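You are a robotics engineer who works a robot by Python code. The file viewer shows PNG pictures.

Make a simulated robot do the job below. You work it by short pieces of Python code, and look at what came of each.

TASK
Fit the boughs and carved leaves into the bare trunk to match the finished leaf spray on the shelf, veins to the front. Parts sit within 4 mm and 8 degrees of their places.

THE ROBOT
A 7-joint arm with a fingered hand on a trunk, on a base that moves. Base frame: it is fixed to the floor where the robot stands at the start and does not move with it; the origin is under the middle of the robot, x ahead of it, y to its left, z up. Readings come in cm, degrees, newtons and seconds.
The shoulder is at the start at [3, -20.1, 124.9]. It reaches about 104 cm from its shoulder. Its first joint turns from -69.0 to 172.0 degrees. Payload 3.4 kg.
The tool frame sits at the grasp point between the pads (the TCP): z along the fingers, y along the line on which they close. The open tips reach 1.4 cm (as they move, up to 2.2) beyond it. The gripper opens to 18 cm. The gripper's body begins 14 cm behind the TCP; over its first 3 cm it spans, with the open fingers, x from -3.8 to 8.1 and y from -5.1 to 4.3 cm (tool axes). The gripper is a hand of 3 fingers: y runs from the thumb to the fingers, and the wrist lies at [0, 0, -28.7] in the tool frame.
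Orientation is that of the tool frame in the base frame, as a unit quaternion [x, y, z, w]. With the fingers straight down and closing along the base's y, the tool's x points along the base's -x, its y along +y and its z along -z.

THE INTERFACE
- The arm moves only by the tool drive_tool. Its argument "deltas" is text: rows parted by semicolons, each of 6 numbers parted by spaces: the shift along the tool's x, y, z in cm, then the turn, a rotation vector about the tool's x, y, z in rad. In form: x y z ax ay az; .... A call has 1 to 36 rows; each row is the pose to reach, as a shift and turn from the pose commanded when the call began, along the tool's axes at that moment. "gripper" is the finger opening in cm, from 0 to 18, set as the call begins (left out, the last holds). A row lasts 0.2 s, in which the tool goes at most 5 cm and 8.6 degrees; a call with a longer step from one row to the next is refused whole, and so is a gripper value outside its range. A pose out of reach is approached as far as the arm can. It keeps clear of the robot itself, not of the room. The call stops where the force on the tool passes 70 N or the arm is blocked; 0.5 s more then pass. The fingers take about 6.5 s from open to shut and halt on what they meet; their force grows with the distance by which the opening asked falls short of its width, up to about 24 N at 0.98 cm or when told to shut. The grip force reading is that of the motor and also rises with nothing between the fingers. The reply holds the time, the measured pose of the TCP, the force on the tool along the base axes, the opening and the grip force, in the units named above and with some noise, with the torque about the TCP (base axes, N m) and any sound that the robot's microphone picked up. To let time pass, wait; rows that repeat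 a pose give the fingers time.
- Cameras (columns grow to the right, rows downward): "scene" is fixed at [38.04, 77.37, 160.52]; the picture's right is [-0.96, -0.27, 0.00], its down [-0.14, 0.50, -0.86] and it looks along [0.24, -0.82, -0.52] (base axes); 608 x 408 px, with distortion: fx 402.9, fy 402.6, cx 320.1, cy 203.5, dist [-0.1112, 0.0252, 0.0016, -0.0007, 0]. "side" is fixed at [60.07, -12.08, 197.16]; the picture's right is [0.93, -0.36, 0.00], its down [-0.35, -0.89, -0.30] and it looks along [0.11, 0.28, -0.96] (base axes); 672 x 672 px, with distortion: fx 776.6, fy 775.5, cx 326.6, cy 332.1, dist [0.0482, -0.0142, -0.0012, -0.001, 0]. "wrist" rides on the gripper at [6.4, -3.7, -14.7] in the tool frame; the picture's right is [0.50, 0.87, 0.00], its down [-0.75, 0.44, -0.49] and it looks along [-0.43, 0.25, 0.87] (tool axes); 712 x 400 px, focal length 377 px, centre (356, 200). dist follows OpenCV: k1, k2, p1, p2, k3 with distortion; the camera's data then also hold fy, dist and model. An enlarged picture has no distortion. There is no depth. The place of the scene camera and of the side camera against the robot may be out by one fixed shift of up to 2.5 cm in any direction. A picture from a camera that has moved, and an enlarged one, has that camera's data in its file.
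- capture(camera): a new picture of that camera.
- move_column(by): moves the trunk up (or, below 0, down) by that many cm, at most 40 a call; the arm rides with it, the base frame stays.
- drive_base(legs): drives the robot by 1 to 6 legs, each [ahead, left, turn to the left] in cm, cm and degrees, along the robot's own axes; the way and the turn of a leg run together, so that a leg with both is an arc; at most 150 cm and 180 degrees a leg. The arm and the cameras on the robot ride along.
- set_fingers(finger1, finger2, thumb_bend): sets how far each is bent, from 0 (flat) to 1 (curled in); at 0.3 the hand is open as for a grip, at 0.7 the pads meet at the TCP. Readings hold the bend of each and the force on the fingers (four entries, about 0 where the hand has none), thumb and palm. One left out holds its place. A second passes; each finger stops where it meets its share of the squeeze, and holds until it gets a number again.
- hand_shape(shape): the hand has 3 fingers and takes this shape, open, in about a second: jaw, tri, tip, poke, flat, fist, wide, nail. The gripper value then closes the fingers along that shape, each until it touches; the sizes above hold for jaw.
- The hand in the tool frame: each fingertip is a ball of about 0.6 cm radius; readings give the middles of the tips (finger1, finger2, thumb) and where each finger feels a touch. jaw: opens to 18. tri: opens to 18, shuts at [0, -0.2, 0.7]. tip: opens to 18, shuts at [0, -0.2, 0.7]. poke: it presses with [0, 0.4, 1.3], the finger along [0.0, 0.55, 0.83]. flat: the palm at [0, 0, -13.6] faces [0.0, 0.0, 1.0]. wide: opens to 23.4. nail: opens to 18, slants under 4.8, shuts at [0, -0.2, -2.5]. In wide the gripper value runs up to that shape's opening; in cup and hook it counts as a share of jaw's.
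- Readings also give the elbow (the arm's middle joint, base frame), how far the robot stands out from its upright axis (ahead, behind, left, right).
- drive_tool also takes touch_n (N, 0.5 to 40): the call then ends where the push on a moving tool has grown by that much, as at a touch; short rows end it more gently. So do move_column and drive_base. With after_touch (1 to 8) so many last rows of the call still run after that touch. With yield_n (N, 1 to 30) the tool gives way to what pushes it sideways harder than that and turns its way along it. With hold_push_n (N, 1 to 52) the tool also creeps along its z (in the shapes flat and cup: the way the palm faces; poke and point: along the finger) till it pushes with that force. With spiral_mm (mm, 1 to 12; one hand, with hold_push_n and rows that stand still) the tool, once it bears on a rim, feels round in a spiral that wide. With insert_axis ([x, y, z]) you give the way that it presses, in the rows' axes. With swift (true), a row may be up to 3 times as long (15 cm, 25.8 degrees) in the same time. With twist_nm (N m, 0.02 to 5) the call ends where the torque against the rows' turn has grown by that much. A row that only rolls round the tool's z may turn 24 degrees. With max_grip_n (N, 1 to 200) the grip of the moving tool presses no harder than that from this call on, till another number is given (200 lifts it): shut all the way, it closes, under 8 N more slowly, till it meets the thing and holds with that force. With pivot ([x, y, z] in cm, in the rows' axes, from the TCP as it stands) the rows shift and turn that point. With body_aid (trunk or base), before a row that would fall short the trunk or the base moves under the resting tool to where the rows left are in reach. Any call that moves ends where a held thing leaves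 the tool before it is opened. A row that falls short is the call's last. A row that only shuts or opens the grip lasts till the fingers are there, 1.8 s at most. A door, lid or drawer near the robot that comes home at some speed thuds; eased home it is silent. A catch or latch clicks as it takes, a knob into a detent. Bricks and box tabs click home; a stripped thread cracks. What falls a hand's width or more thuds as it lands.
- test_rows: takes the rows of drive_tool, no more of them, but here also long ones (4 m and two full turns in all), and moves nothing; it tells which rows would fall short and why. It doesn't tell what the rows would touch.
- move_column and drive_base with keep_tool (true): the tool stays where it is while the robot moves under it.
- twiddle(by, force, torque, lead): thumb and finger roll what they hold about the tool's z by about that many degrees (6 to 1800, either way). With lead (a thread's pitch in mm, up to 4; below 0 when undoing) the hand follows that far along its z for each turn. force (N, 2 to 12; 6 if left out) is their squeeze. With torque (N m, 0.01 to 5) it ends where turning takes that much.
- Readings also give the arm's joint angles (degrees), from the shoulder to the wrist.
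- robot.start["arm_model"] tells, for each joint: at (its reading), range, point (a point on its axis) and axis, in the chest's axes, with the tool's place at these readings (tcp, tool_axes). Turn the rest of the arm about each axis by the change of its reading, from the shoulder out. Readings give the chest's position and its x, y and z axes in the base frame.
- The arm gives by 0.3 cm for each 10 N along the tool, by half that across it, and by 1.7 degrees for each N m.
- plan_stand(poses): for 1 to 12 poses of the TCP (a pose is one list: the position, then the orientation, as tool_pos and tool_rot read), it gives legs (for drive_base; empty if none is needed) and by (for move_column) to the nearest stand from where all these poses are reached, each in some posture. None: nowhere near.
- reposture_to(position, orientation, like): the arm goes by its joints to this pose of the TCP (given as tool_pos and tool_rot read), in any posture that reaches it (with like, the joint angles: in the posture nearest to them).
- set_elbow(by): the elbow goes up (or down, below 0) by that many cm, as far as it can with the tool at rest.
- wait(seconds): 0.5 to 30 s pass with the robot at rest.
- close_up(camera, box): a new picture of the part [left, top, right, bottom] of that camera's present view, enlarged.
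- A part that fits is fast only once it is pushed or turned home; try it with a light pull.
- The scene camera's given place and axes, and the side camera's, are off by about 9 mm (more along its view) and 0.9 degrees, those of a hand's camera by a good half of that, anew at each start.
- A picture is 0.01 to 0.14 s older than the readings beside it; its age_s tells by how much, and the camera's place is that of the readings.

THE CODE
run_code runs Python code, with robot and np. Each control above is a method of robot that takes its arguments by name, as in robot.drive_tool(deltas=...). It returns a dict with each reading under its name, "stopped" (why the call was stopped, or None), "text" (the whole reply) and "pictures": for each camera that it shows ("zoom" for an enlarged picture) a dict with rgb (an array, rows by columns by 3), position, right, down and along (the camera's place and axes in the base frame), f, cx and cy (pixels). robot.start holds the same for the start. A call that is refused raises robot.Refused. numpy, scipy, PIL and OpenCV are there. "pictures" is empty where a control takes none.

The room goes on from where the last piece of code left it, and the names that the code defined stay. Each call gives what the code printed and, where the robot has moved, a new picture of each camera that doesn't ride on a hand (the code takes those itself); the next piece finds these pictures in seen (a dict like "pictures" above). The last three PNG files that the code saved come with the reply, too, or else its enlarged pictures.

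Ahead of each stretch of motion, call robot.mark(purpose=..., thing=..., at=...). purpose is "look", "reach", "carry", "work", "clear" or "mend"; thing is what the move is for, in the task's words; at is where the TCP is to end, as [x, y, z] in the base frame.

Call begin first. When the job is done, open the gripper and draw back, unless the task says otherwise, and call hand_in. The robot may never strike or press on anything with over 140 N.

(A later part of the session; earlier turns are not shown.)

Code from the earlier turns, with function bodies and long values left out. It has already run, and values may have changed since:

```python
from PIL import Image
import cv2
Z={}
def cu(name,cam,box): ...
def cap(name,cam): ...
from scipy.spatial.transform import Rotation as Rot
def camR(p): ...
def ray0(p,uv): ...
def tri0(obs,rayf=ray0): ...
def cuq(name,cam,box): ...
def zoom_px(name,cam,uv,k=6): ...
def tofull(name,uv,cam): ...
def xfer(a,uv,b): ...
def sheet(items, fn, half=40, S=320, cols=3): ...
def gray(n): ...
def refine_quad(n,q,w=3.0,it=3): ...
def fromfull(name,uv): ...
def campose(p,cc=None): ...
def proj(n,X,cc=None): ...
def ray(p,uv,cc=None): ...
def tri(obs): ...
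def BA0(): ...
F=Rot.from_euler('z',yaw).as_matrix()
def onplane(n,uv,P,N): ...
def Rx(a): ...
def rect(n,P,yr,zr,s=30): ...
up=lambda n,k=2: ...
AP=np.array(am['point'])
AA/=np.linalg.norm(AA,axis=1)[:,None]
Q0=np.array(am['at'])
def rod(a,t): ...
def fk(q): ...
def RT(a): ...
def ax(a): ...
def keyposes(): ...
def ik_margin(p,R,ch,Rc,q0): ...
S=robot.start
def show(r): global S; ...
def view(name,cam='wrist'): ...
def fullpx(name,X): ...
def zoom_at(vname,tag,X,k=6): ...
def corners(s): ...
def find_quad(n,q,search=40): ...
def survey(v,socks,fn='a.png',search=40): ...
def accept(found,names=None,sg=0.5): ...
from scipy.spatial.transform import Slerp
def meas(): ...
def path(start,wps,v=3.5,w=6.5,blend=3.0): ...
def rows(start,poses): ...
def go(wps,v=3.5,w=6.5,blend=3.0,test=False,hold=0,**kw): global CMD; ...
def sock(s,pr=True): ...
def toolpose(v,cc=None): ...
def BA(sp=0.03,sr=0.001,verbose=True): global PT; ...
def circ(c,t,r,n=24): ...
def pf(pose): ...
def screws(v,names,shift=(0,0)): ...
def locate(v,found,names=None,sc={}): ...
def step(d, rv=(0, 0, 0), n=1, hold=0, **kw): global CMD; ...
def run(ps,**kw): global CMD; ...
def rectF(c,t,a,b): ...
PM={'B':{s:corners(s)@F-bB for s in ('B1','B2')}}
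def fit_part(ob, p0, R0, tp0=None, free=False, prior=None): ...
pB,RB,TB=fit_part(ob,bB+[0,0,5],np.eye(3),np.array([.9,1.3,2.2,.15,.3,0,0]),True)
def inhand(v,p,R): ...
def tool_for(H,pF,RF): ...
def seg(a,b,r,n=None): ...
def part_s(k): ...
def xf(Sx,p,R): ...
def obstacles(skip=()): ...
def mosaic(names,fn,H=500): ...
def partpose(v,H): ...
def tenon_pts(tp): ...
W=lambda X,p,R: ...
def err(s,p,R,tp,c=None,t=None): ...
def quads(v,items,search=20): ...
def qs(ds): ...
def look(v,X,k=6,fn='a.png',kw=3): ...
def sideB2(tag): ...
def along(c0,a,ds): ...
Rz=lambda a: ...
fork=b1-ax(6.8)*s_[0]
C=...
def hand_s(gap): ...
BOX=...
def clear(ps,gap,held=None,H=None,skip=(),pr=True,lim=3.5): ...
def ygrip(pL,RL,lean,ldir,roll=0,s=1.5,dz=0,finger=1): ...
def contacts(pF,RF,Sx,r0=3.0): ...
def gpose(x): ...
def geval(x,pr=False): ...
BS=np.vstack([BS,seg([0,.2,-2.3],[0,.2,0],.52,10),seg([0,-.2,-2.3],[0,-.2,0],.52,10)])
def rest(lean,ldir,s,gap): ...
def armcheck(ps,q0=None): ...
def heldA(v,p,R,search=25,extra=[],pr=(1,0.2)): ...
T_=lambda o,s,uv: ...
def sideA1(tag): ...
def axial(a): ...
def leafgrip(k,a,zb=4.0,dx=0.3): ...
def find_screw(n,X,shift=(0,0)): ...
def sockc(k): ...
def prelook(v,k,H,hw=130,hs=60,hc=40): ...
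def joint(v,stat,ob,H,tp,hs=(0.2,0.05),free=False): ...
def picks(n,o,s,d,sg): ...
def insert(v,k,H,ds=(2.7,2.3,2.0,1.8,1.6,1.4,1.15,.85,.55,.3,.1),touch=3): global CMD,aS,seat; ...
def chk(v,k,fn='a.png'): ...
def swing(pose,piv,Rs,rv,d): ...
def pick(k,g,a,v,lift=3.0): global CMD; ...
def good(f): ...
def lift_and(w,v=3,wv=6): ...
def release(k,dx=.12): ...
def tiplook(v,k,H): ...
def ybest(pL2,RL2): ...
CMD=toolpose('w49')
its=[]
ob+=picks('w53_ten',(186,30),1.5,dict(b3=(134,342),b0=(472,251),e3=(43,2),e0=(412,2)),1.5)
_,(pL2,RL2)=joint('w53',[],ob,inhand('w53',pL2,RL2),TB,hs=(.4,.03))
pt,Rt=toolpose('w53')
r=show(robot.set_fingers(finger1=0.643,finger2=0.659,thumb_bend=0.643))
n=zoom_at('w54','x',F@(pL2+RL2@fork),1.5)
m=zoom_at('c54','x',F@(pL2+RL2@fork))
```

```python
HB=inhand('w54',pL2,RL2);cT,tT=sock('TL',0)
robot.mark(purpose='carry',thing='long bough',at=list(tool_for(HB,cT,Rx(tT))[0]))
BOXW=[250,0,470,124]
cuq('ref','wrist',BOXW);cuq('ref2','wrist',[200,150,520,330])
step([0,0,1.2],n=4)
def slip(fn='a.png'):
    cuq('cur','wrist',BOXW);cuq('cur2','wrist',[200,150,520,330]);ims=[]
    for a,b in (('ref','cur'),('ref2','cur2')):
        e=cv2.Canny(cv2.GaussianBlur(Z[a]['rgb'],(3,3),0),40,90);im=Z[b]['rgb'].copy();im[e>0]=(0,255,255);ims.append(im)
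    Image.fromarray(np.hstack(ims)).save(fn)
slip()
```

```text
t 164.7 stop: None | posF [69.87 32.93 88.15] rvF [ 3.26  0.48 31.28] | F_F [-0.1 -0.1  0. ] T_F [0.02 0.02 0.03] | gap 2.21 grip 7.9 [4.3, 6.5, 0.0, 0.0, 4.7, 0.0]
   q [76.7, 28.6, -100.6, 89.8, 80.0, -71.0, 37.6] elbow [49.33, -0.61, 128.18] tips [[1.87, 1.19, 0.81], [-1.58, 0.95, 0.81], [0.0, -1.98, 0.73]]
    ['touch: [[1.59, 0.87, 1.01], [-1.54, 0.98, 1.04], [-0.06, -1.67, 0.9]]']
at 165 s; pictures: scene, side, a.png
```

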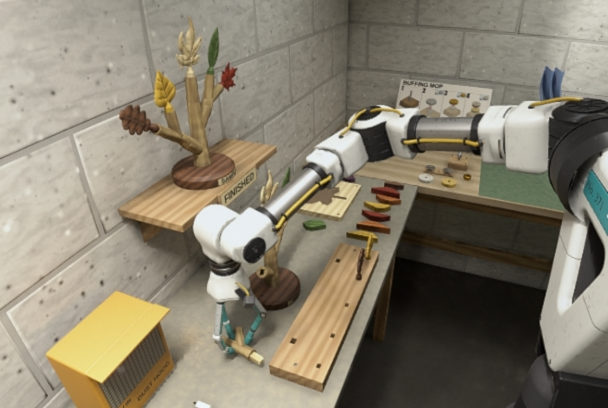

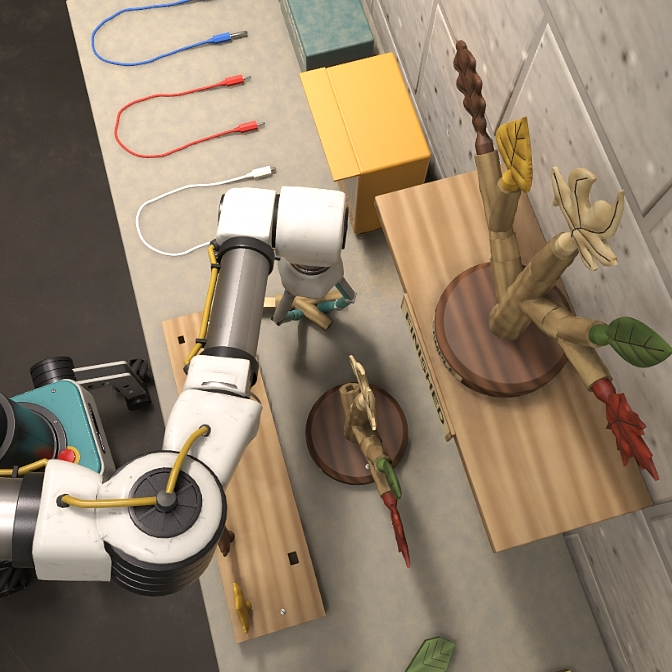

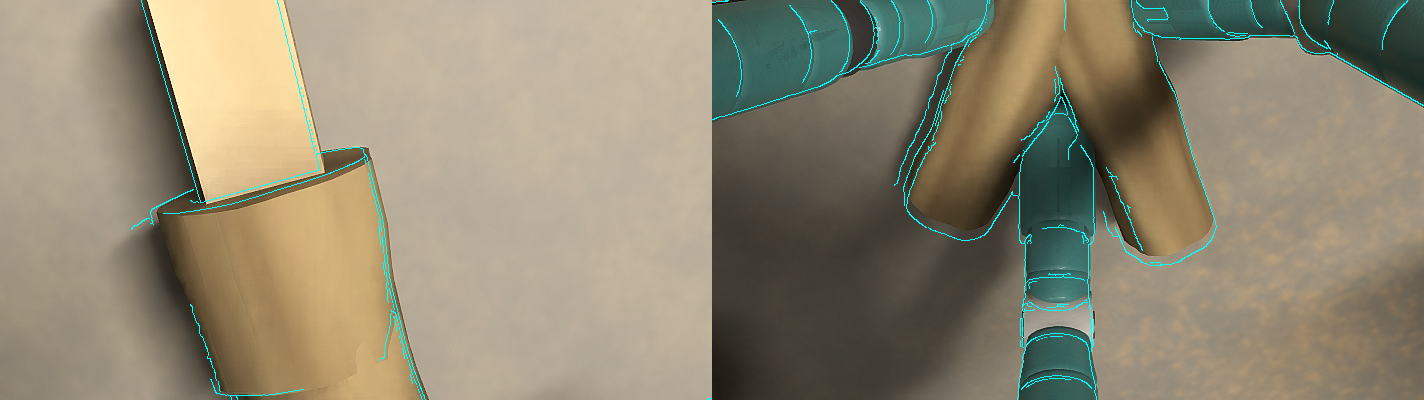

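```python
robot.mark(purpose='mend',thing='long bough',at=list(F@[69.88,32.95,86.85]))
step([0,0,-1.2],n=3)
r=show(robot.set_fingers(finger1=0.615,finger2=0.615,thumb_bend=0.615))
step([0,0,-.33],n=1)
view('w55');cur=locate('w55',{})
view('c55','scene');p,R=cur;its=[]
for i,t in enumerate(S['fingertips']):
    X=p+R@np.array(t);n=zoom_at('c55',f'tip{i}',X);o,Rc=campose(Z[n]);d=(X-o)/np.linalg.norm(X-o);a=np.cross(d,[0,0,1.]);a/=np.linalg.norm(a);b=np.cross(d,a)
    th=np.linspace(0,2*np.pi,17)[:,None];its.append((n,proj(n,X),proj(n,X+0.6*(a*np.cos(th)+b*np.sin(th))),35))
n=zoom_at('w55','x',F@(pL2+RL2@fork),1.5)
sheet([(n,(356,200),proj(n,W(C,pL2,RL2)),200),its[0],its[2]],'a.png',S=450,cols=3)
```

```text
t 165.7 stop: None | posF [69.88 32.83 87.35] rvF [ 3.19  0.39 31.28] | F_F [-0.2 -0.6  6.6] T_F [-0.04  0.03  0.03] | gap 2.09 grip 9.9 [5.0, 8.2, 0.1, 0.1, 6.8, 0.1]
   q [75.9, 28.3, -100.8, 88.9, 79.3, -70.4, 37.3] elbow [49.45, -0.64, 127.76] tips [[1.84, 1.22, 0.8], [-1.48, 1.01, 0.79], [-0.02, -1.95, 0.64]]
    ['touch: [[1.45, 0.93, 0.98], [-1.42, 0.96, 0.96], [0.05, -1.61, 0.88]]']
t 166.7 stop: None | posF [70.   32.86 86.96] rvF [ 3.27  0.48 31.53] | F_F [ 0.8 -0.6 -0.2] T_F [-0.02  0.03  0.  ] | gap 3.07 grip 0.1 [0.0, 0.1, 0.0, 0.0, 0.0, 0.0]
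   q [75.7, 28.2, -100.8, 88.7, 79.3, -70.2, 37.2] elbow [49.25, -0.51, 127.91] tips [[2.23, 1.26, 0.83], [-2.37, 1.35, 0.75], [-0.03, -2.7, 0.65]]
t 167.3 stop: None | posF [69.92 32.85 86.62] rvF [ 3.27  0.48 31.53] | F_F [ 0.8 -0.1 -0.2] T_F [-0.02  0.01  0.03] | gap 3.1 grip 0.1 [0.0, 0.0, 0.0, 0.0, 0.0, 0.0]
   q [75.4, 28.1, -100.9, 88.4, 79.1, -70.0, 37.1] elbow [49.29, -0.47, 127.32] tips [[2.22, 1.33, 0.79], [-2.27, 1.41, 0.8], [-0.03, -2.7, 0.65]]
locate w55 cost 2.8 [-0.028 -0.031 -0.027] [0.01  0.008 0.069] -> (array([69.945, 32.886, 86.647]), array([ 3.24,  0.47, 31.37]))
at 167 s; pictures: scene, side, a.png
```

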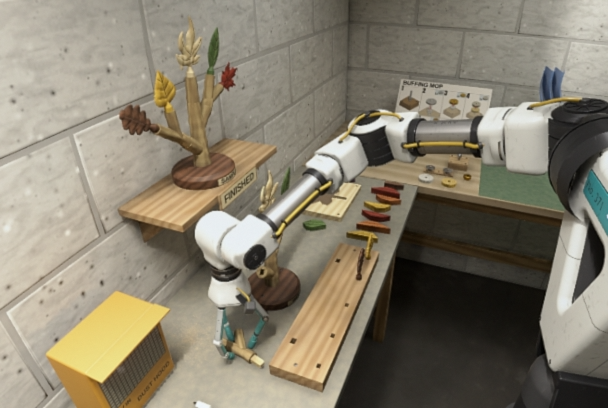

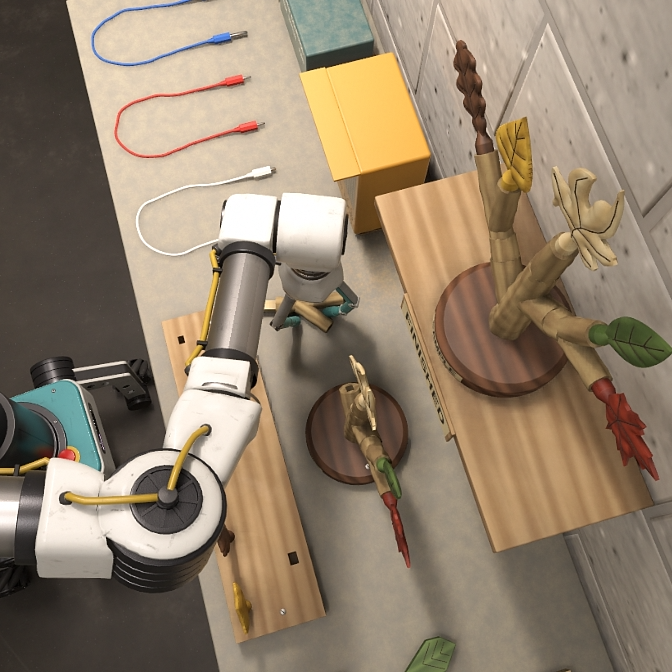

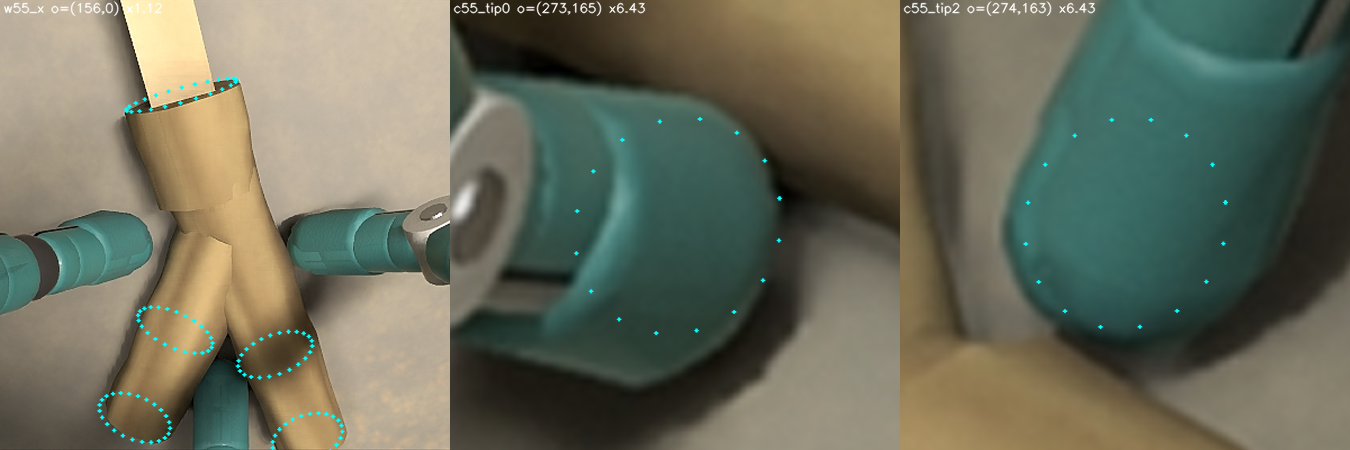

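```python
step([0,0.03,.17],n=1)
r=show(robot.set_fingers(finger1=0.645,finger2=0.659,thumb_bend=0.645));print(r['bend'],r.get('touch'))
view('w56');view('c56','scene');cur=locate('w56',{})
n=zoom_at('w56','x',F@(pL2+RL2@fork),1.5);m=zoom_at('c56','x',F@(pL2+RL2@fork))
sheet([(n,(356,200),proj(n,W(C,pL2,RL2)),200),(m,(304,205),proj(m,W(C,pL2,RL2)),170)],'a.png',S=450,cols=2)
```

```text
t 167.9 stop: None | posF [69.9  33.   86.75] rvF [ 3.27  0.48 31.53] | F_F [ 0.3 -0.3 -0.3] T_F [ 0.   -0.02  0.  ] | gap 3.1 grip 0.0 [0.1, 0.1, 0.0, 0.0, 0.1, 0.0]
   q [75.5, 28.0, -100.8, 88.4, 79.1, -70.1, 37.1] elbow [49.27, -0.5, 127.64] tips [[2.22, 1.33, 0.79], [-2.27, 1.41, 0.8], [-0.03, -2.7, 0.65]]
t 169.1 stop: None | posF [69.88 33.   86.8 ] rvF [ 3.26  0.48 31.28] | F_F [ 0.2 -0.1  1.3] T_F [ 0.02  0.04 -0.03] | gap 2.32 grip 9.1 [5.4, 6.7, 0.0, 0.0, 6.2, 0.0]
   q [75.5, 28.1, -100.8, 88.5, 79.2, -70.1, 37.1] elbow [49.23, -0.44, 127.4] tips [[1.98, 1.24, 0.91], [-1.57, 0.95, 0.77], [-0.03, -1.99, 0.71]]
[0.62, 0.64, 0.64] [[1.74, 0.93, 0.91], [-1.5, 0.9, 0.68], [0.16, -1.61, 0.7]]
locate w56 cost 1.1 [-0.017 -0.023 -0.081] [ 0.024  0.002 -0.007] -> (array([69.892, 33.023, 86.881]), array([ 3.21,  0.49, 31.29]))
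at 169 s; pictures: scene, side, a.png
```

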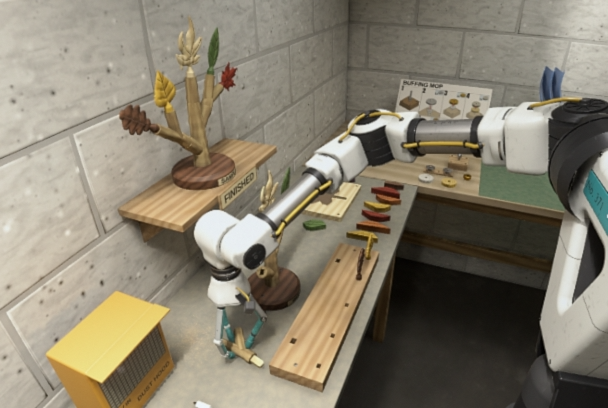

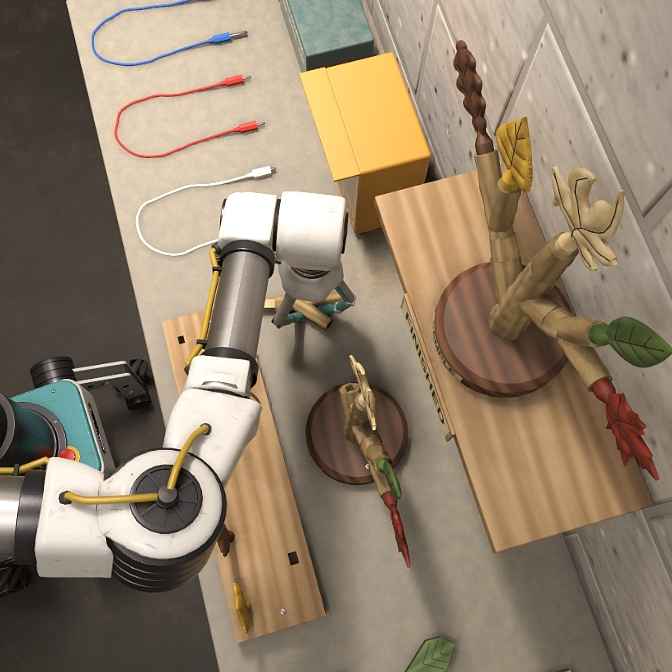

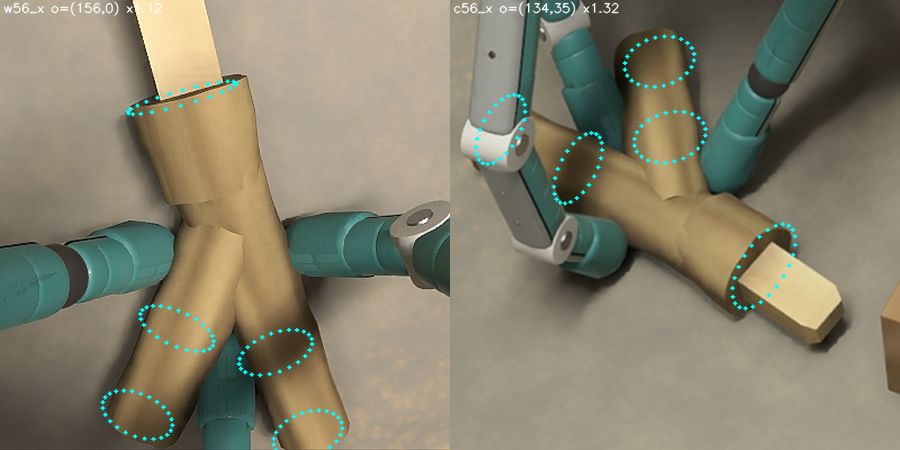

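```python
robot.mark(purpose='carry',thing='long bough',at=list(tool_for(HB,cT,Rx(tT))[0]))
HB=inhand('w56',pL2,RL2);cuq('ref','wrist',BOXW);cuq('ref2','wrist',[200,150,520,330])
go([(CMD[0]+[0,0,2.0],CMD[1])],v=.7)
slip('b.png')
view('w57');view('c57','scene');view('s57','side');sc=screws('w57',['sL','sA']);locate('w57',{},sc=sc);p,R=partpose('w57',HB);its=[]
for cam,h in zip('wsc',(170,85,75)):
    X=F@(p-R[:,2]*(1.4 if cam!='w' else .6));n=zoom_at(cam+'57','ten',X)
    if n: its.append((n,proj(n,X),None,h))
sheet(its,'a.png',S=510)
```

```text
t 170.7 stop: None | posF [69.83 33.18 88.91] rvF [ 3.26  0.48 31.28] | F_F [-0.9  0.3 -0.1] T_F [-0.01 -0.    0.06] | gap 2.32 grip 8.7 [5.1, 6.9, 0.0, 0.0, 6.2, 0.1]
   q [77.5, 28.8, -100.9, 90.4, 80.5, -71.2, 38.0] elbow [49.42, -1.08, 128.79] tips [[1.98, 1.24, 0.91], [-1.55, 0.82, 0.72], [-0.03, -1.99, 0.71]]
    ['touch: [[1.63, 0.95, 0.84], [-1.44, 0.87, 0.66], [0.07, -1.65, 0.67]]', "joints allow a turn about the tool's z of: [140.0, -210.0]"]
locate w57 cost 1.1 [-0.025  0.061 -0.   ] [ 0.03  -0.01  -0.018] -> (array([69.861, 33.117, 88.91 ]), array([ 3.21,  0.52, 31.32]))
at 171 s; pictures: scene, side, b.png, a.png
```

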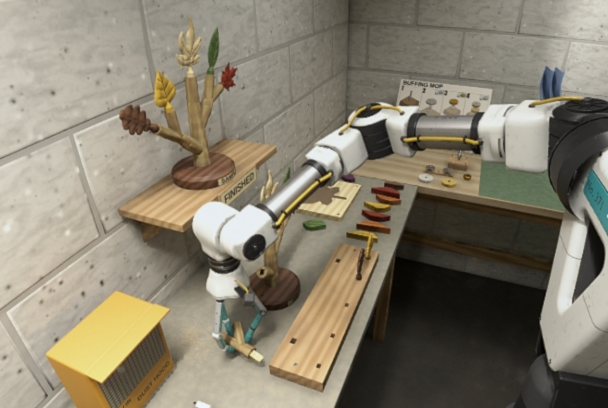

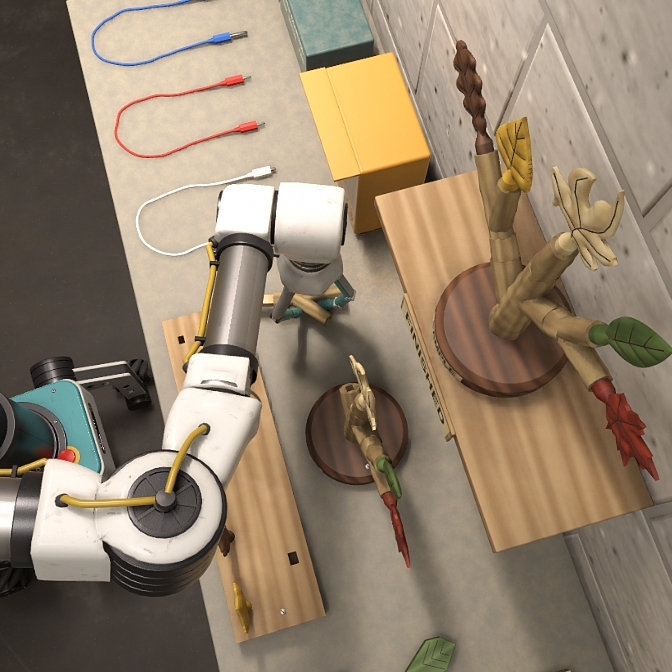

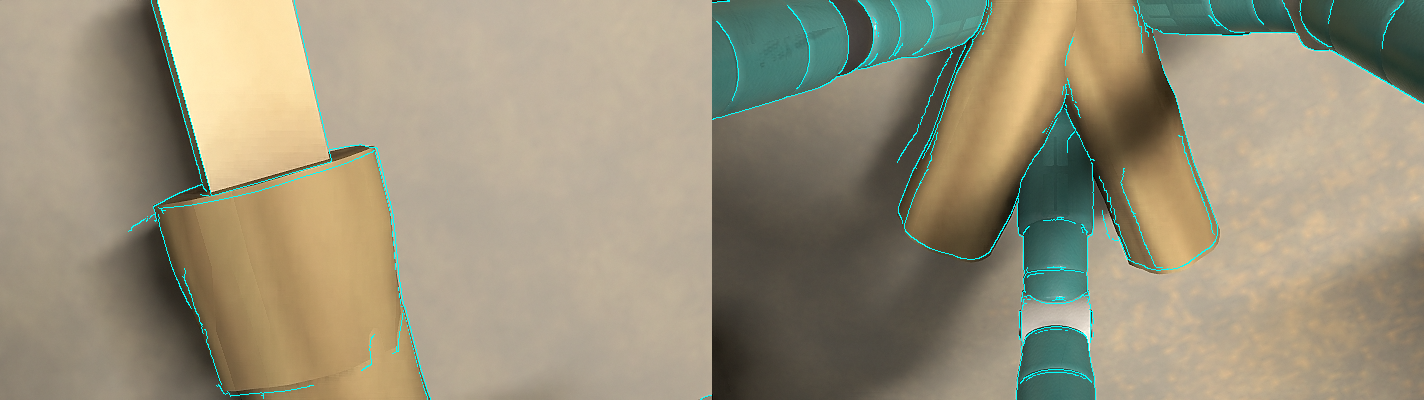

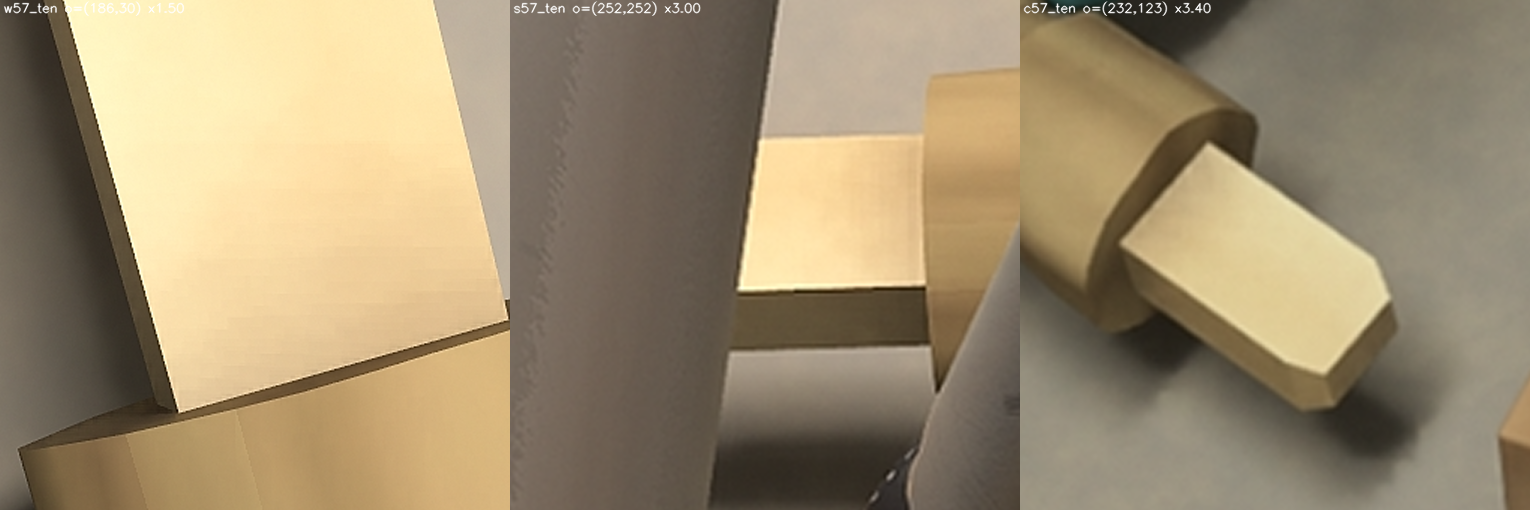

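```python
ob=picks('s57_ten',(252,252),3,dict(e0=(251,139),e3=(228,291),e2=(221,351)),.7)+picks('s57_ten',(252,252),3,dict(e0=(412,134),e3=(414,286),e2=(419,346)),.7)
ob+=picks('c57_ten',(232,123),3.4,dict(t3=(356,258),u3=(372,302),u0=(305,376),t0=(265,361),b0=(99,243),b3=(188,142),t1=(281,410)),.7)
ob+=picks('w57_ten',(186,30),1.5,dict(b3=(178,413),b0=(509,319),e3=(70,2),e0=(434,2),e2=(51,22)),1.5)+picks('w57_ten',(186,30),1.5,dict(e2=(155,395)),1.5)
HB,(p,R)=joint('w57',[],ob,HB,TB,hs=(.4,.15));print(HB)
def arm_s(q):
    Rc=np.array(S['chest axes']).T;ch=np.array(S['chest position']);R=np.eye(3);t=np.zeros(3);P=[];A=[]
    for i in range(7):
        P.append(F.T@(Rc@(R@AP[i]+t)+ch));A.append(F.T@Rc@R@AA[i]);Ri=rod(AA[i],np.radians(q[i]-Q0[i]));t=R@(AP[i]-Ri@AP[i])+t;R=R@Ri
    e=P[4]+A[4]*((P[5]-P[4])@A[4])
    return np.vstack([seg(P[3],P[4],6.5,4),seg(P[4],e,4.0,12),[np.r_[e,5.2]]])
def armclear(ps,skip=()):
    import io,contextlib
    q=None;out={};O=obstacles(skip)
    for i,pp in enumerate(ps):
        with contextlib.redirect_stdout(io.StringIO()): q=armcheck([pp],q)
        Sa=arm_s(q)
        for b,(lo,hi) in BOX.items(): out[b]=min(out.get(b,99),round(float((np.linalg.norm(Sa[:,:3]-np.clip(Sa[:,:3],lo,hi),axis=1)-Sa[:,3]).min()),1))
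        for b,Sb in O.items(): out[b]=min(out.get(b,99),round(float((np.linalg.norm(Sa[:,None,:3]-Sb[None,:,:3],axis=2)-Sa[:,None,3]-Sb[None,:,3]).min()),1))
    print('arm',{k:v for k,v in out.items() if v<6},q.round(),Sa[-1].round(1))
for d in (4,0):
    t=tool_for(HB,cT+ax(tT)*d,Rx(tT));print(F.T@t[0],F.T@t[1][:,2],'cam',F.T@(t[0]+t[1]@[7,-4.05,-15.8]));clear([t],3.2 if d else 5,skip=['B'])
CMD=toolpose('w57');preB=tool_for(HB,cT+ax(tT)*4,Rx(tT))
sl=Slerp([0,1],Rot.from_matrix([CMD[1],preB[1]]))
w=[(F@[69,33,95],sl(.08).as_matrix()),(F@[68.5,30,102],sl(.6).as_matrix()),(preB[0]+F@(ax(tT)*1.5),preB[1]),preB]
ps=path(CMD,w,v=2.5,w=5);o=clear(ps,3.2,'B',HB);armclear(ps+[tool_for(HB,cT,Rx(tT))],['B']);print(robot.test_rows(deltas=rows(CMD,ps+[tool_for(HB,cT,Rx(tT))]))['text'])
```

```text
joint cost 7.7 max 1.7 tool (array([69.925, 33.098, 88.946]), array([ 3.21,  0.51, 31.32])) dH [0.179 0.043 0.194] [ 4.28  -9.17   0.244] sd [0.545 0.585 0.214] 
(array([ 3.817, -3.18 ,  0.932]), array([[-0.192,  0.668, -0.718],
       [-0.1  ,  0.715,  0.692],
       [ 0.976,  0.205, -0.071]]))
[ 70.953  23.899 101.472] [ 0.976  0.084 -0.2  ] cam [54.586 17.931 98.073]
1 rows {}
[70.953 20.921 98.802] [ 0.976  0.084 -0.2  ] cam [54.586 14.952 95.403]
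1 rows {('hand', 'trunk'): (1.58, 0)}
24 rows {('hand', 'shelf'): (2.62, 0), ('hand', 'table'): (3.17, 0), ('part', 'trunk'): (0.75, 23), ('part', 'table'): (2.51, 0), ('part', 'rack'): (1.59, 0)}
arm {} [  70.   51. -133.  111.  -39.  -79.   39.] [42.3 13.9 99.8  5.2]
every row is in reach
fingertips at the last pose, as now bent (base frame): [[73.0, 15.4, 96.5], [73.6, 15.4, 100.1], [73.2, 12.4, 98.8]]
at 171 s; pictures: scene, side
```

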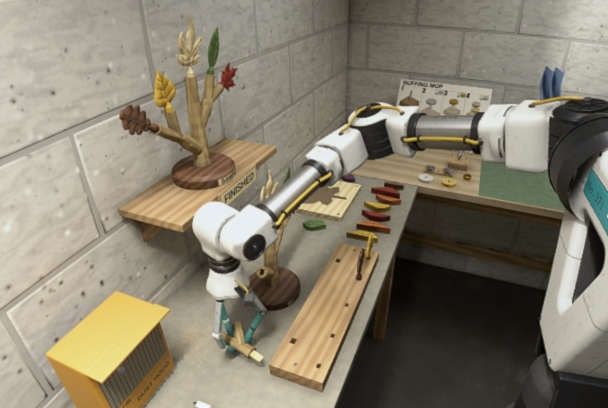

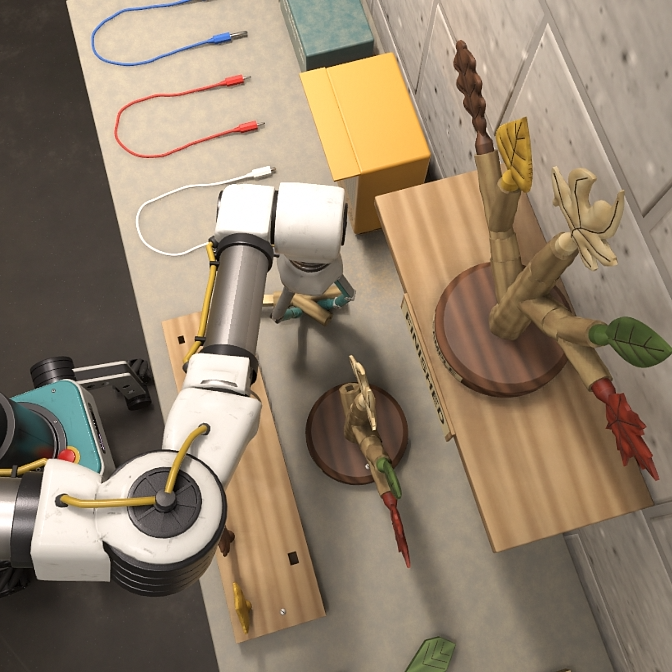

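```python
cuq('ref','wrist',BOXW);cuq('ref2','wrist',[200,150,520,330])
run(ps);slip('c.png')
view('w58');view('c58','scene');view('s58','side');locate('w58',{});p,R=partpose('w58',HB);X=W(tenon_pts(TB),p,R)
hs=quads('s58',[('B2',W(PM['B']['B2'],p,R))],25);hc=quads('c58',[(s,W(PM['B'][s],p,R)) for s in('B1','B2')],15)
its=[]
for cam,h in zip('wsc',(170,75,55)):
    Y=F@(p-R[:,2]*(2.2 if cam!='w' else .6));n=zoom_at(cam+'58','ten',Y)
    if n: its.append((n,proj(n,Y),proj(n,X[:4]),h))
sheet(its,'a.png',S=510);sheet(qs([hs,hc]),'b.png',S=200)
```

```text
t 176.0 stop: None | posF [ 70.88  23.83 101.48] rvF [-61.56 -62.49  81.47] | F_F [ 0.2 -0.3 -0.6] T_F [ 0.    0.   -0.02] | gap 2.32 grip 9.3 [5.1, 6.8, 0.0, 0.0, 6.3, 0.0]
   q [64.8, 50.8, -122.4, 115.4, -37.9, -79.4, 29.6] elbow [38.55, -13.3, 124.2] tips [[1.98, 1.24, 0.91], [-1.51, 0.93, 0.8], [-0.06, -2.1, 0.66]]
    ['touch: [[1.7, 0.92, 0.89], [-1.48, 0.87, 0.6], [0.15, -1.73, 0.67]]']
locate w58 cost 1.6 [-0.108  0.022 -0.052] [0.001 0.005 0.014] -> (array([ 70.992,  23.82 , 101.532]), array([-61.58, -62.47,  81.45]))
s58_B2 shift [ 0.  -3.9] shape 0.2 sc 119
c58_B1 shift [-1.6  1.1] shape 0.3 sc 78
c58_B2 shift [-1.9  0.5] shape 0.2 sc 86
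at 176 s; pictures: scene, side, c.png, a.png, b.png
```

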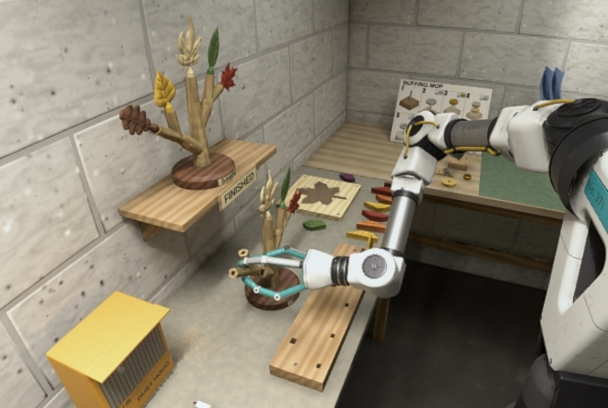

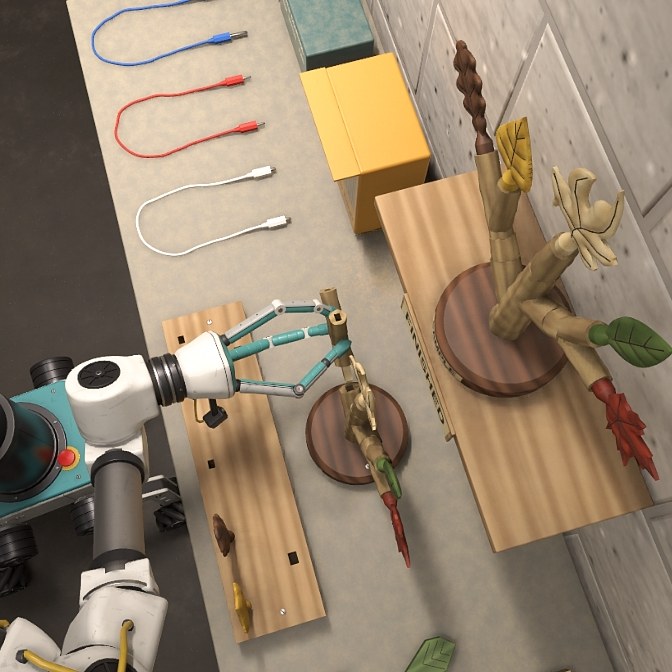

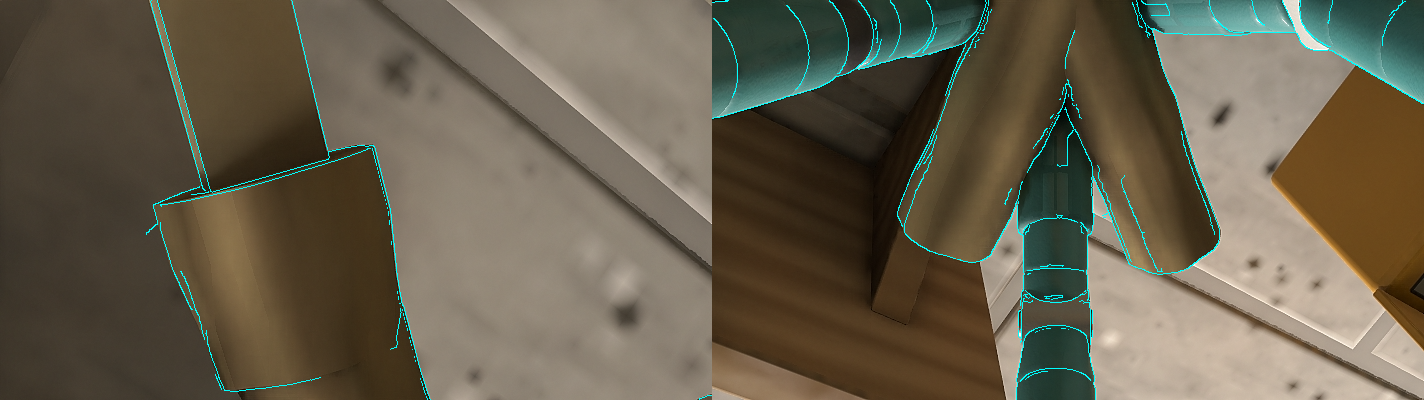

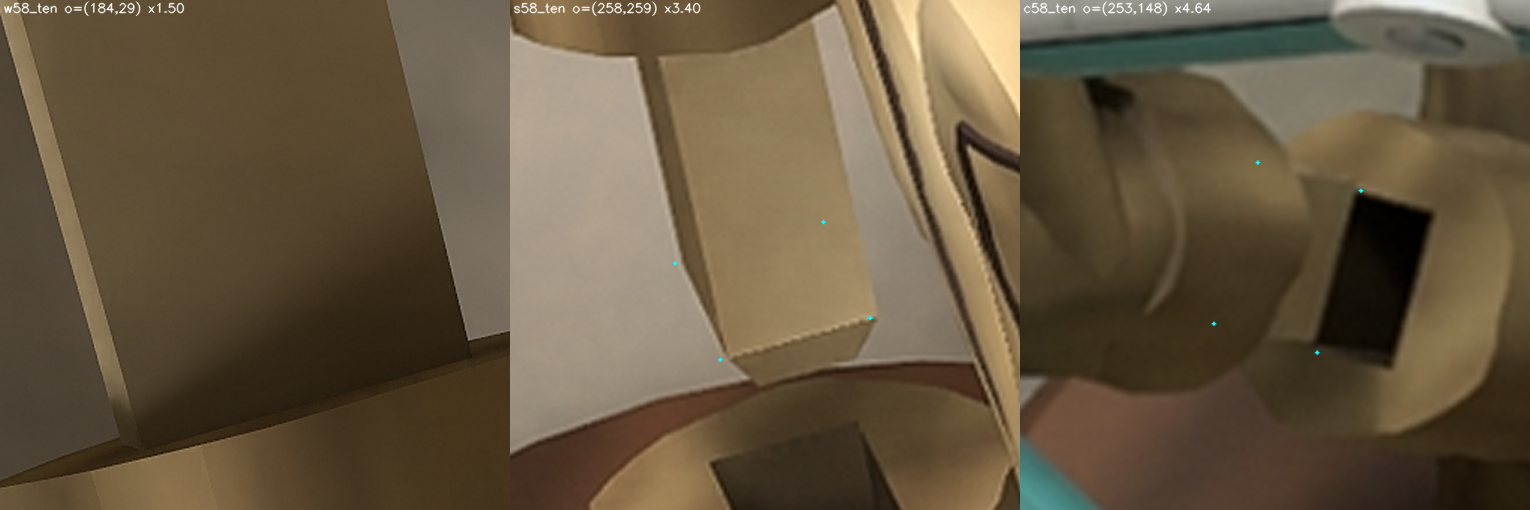

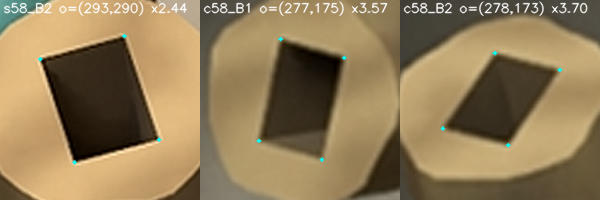

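```python
ob=picks('s58_ten',(258,259),3.4,dict(t3=(219,359),t2=(367,317),t0=(172,262),u3=(252,387),u2=(346,360),e0=(127,58),e3=(149,58),e2=(303,28)),.6)
ob+=picks('c58_ten',(253,148),510/110,dict(t3=(340,186),t0=(297,348)),1.0)
ob+=picks('w58_ten',(184,29),1.5,dict(b3=(142,451),b0=(470,356),e3=(23,2),e0=(387,2)),1.5)
ob+=[(PM['B'][s],n,q,.5) for d in (hs,hc) for s,(n,q) in d.items()]
HB,(p,R)=joint('w58',[],ob,HB,TB,hs=(.05,.01));err('TL',p,R,TB)
```

```text
joint cost 15.8 max 2.5 tool (array([ 70.998,  23.82 , 101.598]), array([-61.6 , -62.46,  81.47])) dH [ 0.005 -0.016  0.036] [ 0.235 -0.107 -0.578] sd [0.11  0.081 0.066] 
tip in socket frame [ 0.1   -0.166  1.212] base [ 0.092 -0.148  4.009] rot [-0.586 -0.155 -0.321]
at 176 s; pictures: none, as the robot has not moved
```

```python
CMD=toolpose('w58');seat=tool_for(HB,cT,Rx(tT));aT=ax(tT)
run(along(seat,aT,[3.8,3.4,3.1,3.0]))
def seeB(v,H):
    view('w'+v);view('c'+v,'scene');view('s'+v,'side');locate('w'+v,{});p,R=partpose('w'+v,H)
    hs=quads('s'+v,[('B2',W(PM['B']['B2'],p,R))],20);hc=quads('c'+v,[(s,W(PM['B'][s],p,R)) for s in('B1','B2')],10)
    ob=[(PM['B'][s],n,q,.5) for d in (hs,hc) for s,(n,q) in d.items()]
    H2,(p,R)=joint('w'+v,[],ob,H,TB,hs=(.01,.002));err('TL',p,R,TB);X=W(tenon_pts(TB),p,R);its=[]
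    for cam,h in zip('wsc',(190,75,55)):
        Y=F@(cT+aT*.5);n=zoom_at(cam+v,'ten',Y,4 if cam=='w' else 6)
        if n: its.append((n,proj(n,Y),proj(n,X[:4]),h))
    sheet(its,'a.png',S=420);return p,R
p,R=seeB('59',HB)
```

```text
t 177.1 stop: None | posF [ 70.68  23.19 100.77] rvF [-60.78 -62.66  81.38] | F_F [ 0.2  0.6 -0.7] T_F [-0.    0.02  0.03] | gap 2.32 grip 9.2 [5.2, 6.9, 0.0, 0.0, 6.2, 0.1]
   q [64.1, 51.5, -122.4, 114.7, -38.9, -78.4, 31.0] elbow [37.96, -13.24, 124.27] tips [[1.98, 1.24, 0.91], [-1.51, 0.93, 0.8], [-0.06, -2.1, 0.66]]
    ['touch: [[1.71, 0.87, 0.92], [-1.43, 0.94, 0.57], [0.1, -1.66, 0.62]]']
locate w59 cost 2.2 [-0.029 -0.011 -0.003] [0.013 0.023 0.06 ] -> (array([ 70.707,  23.205, 100.773]), array([-60.9 , -62.6 ,  81.27]))
s59_B2 shift [ 7.1 -1. ] shape 0.3 sc 121
c59_B1 shift [-3.1 -3.4] shape 0.3 sc 77
c59_B2 shift [-3.1 -3.2] shape 0.3 sc 84
joint cost 6.4 max 1.6 tool (array([ 70.834,  23.17 , 100.845]), array([-60.89, -62.6 ,  81.26])) dH [-0.002 -0.001  0.002] [0.014 0.047 0.043] sd [0.095 0.108 0.101] 
tip in socket frame [-0.092  0.041  0.229] base [-0.088  0.029  3.026] rot [ 0.014  0.084 -0.011]
at 177 s; pictures: scene, side, a.png
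```

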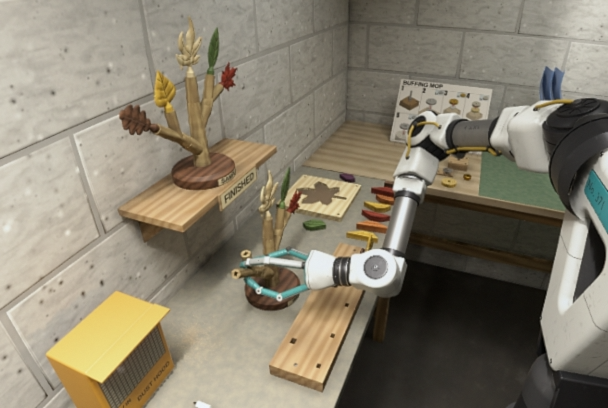

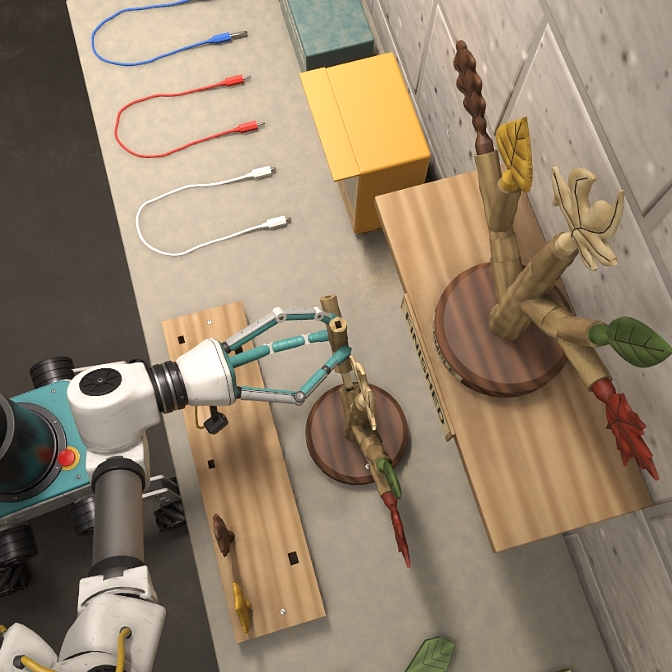

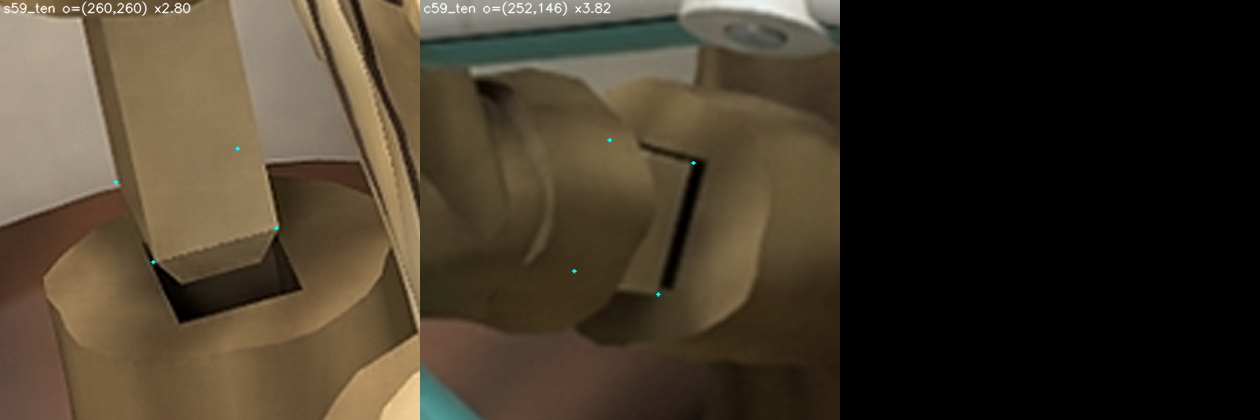

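```python
seat=(seat[0]+F@(Rx(tT)@[.07,-.03,0]),seat[1])
robot.mark(purpose='work',thing='long bough',at=list(seat[0]))
r=run(along(seat,aT,[2.85,2.7,2.55,2.4,2.2,1.95,1.65,1.3,.95,.6,.3,.1]),touch_n=2.5)
p,R=seeB('60',HB)
```

```text
t 179.9 stop: None | posF [71.05 21.21 98.74] rvF [-60.88 -62.57  81.38] | F_F [-1.1  0.7  0.3] T_F [-0.03  0.04 -0.01] | gap 2.32 grip 9.4 [5.3, 7.4, 0.0, 0.0, 6.1, 0.1]
   q [62.7, 53.2, -122.8, 111.8, -41.7, -75.9, 34.1] elbow [36.47, -14.37, 123.66] tips [[1.98, 1.24, 0.91], [-1.51, 0.93, 0.8], [-0.01, -1.98, 0.68]]
    ['touch: [[1.68, 0.81, 0.89], [-1.48, 0.84, 0.5], [0.11, -1.59, 0.6]]']
locate w60 cost 2.9 [ 0.087  0.04  -0.062] [0.003 0.048 0.037] -> (array([70.967, 21.159, 98.802]), array([-60.99, -62.58,  81.28]))
s60_B2 shift [ 1.8 -1.4] shape 0.2 sc 117
c60_B1 shift [-0.9 -4.1] shape 0.5 sc 76
c60_B2 shift [-0.9 -4.1] shape 0.3 sc 82
joint cost 7.9 max 2.2 tool (array([70.993, 21.138, 98.958]), array([-61.  , -62.59,  81.27])) dH [-0.003 -0.001 -0.   ] [0.026 0.008 0.039] sd [0.095 0.108 0.101] 
tip in socket frame [ 0.07   0.079 -2.543] base [0.072 0.071 0.254] rot [-0.055  0.037 -0.104]
at 180 s; pictures: scene, side, a.png
```

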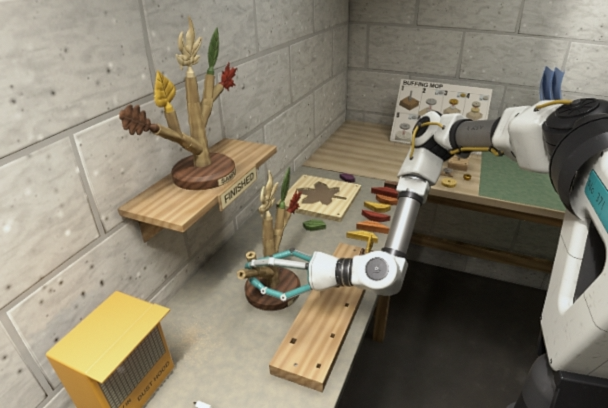

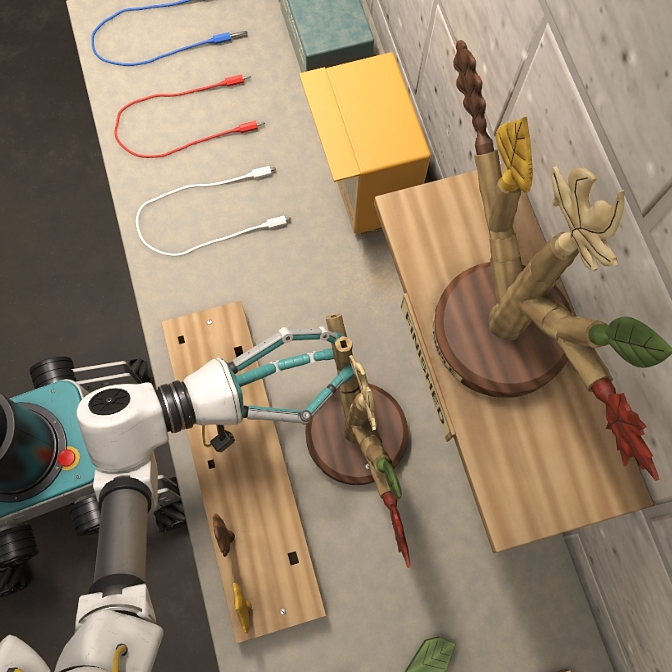

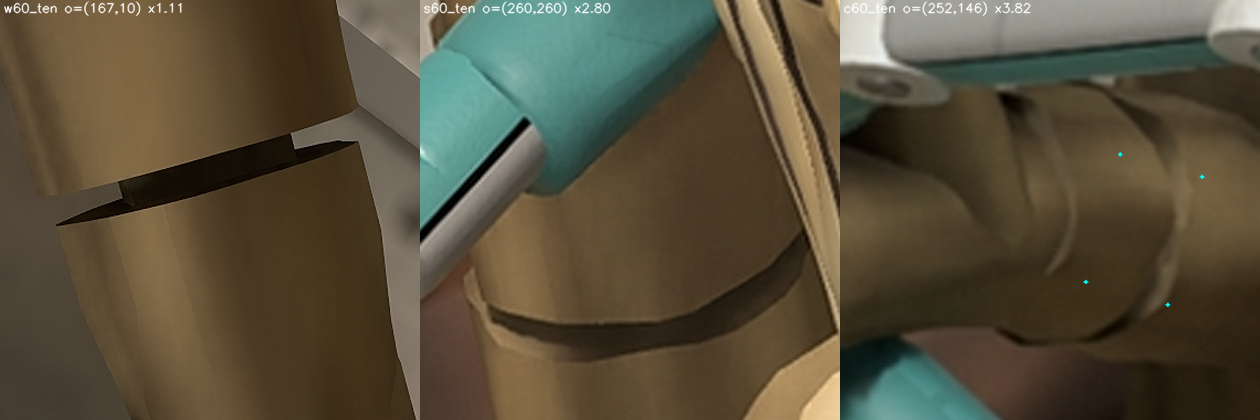

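```python
seat=(seat[0]+F@(Rx(tT)@[-.04,-.03,0]),seat[1])
r=run(along(seat,aT,[-.1,-.3,-.5,-.7,-.85]),touch_n=7)
p,R=seeB('61',HB)
```

```text
t 181.6 stop: None | posF [70.76 20.69 98.41] rvF [-60.71 -63.    81.43] | F_F [-0.9  6.2  2.6] T_F [0.01 0.   0.03] | gap 2.17 grip 6.1 [3.7, 10.2, 0.0, 0.0, 0.3, 0.0]
   q [62.2, 53.9, -122.8, 110.9, -43.0, -74.9, 35.2] elbow [36.51, -14.83, 123.92] tips [[1.98, 0.77, 0.76], [-1.77, 0.97, 0.73], [-0.02, -2.04, 0.83]]
    ['touch: [[1.56, 0.68, 0.74], [-1.81, 1.01, 0.65], -]']
locate w61 cost 0.7 [-0.068 -0.014 -0.021] [-0.003  0.014  0.015] -> (array([70.823, 20.708, 98.431]), array([-60.74, -63.  ,  81.39]))
s61_B2 shift [  2.3 -13.4] shape 0.4 sc 116
c61_B1 shift [-5.8 -7.7] shape 0.3 sc 78
c61_B2 shift [-5.1 -7.7] shape 0.2 sc 82
joint cost 25.9 max 4.5 tool (array([70.902, 20.859, 98.858]), array([-60.76, -63.03,  81.36])) dH [-0.009  0.002  0.   ] [ 0.11  -0.014  0.108] sd [0.095 0.108 0.101] 
tip in socket frame [ 0.02   0.001 -2.806] base [ 0.009 -0.021 -0.009] rot [ 0.227 -0.231 -0.015]
at 182 s; pictures: scene, side, a.png
```

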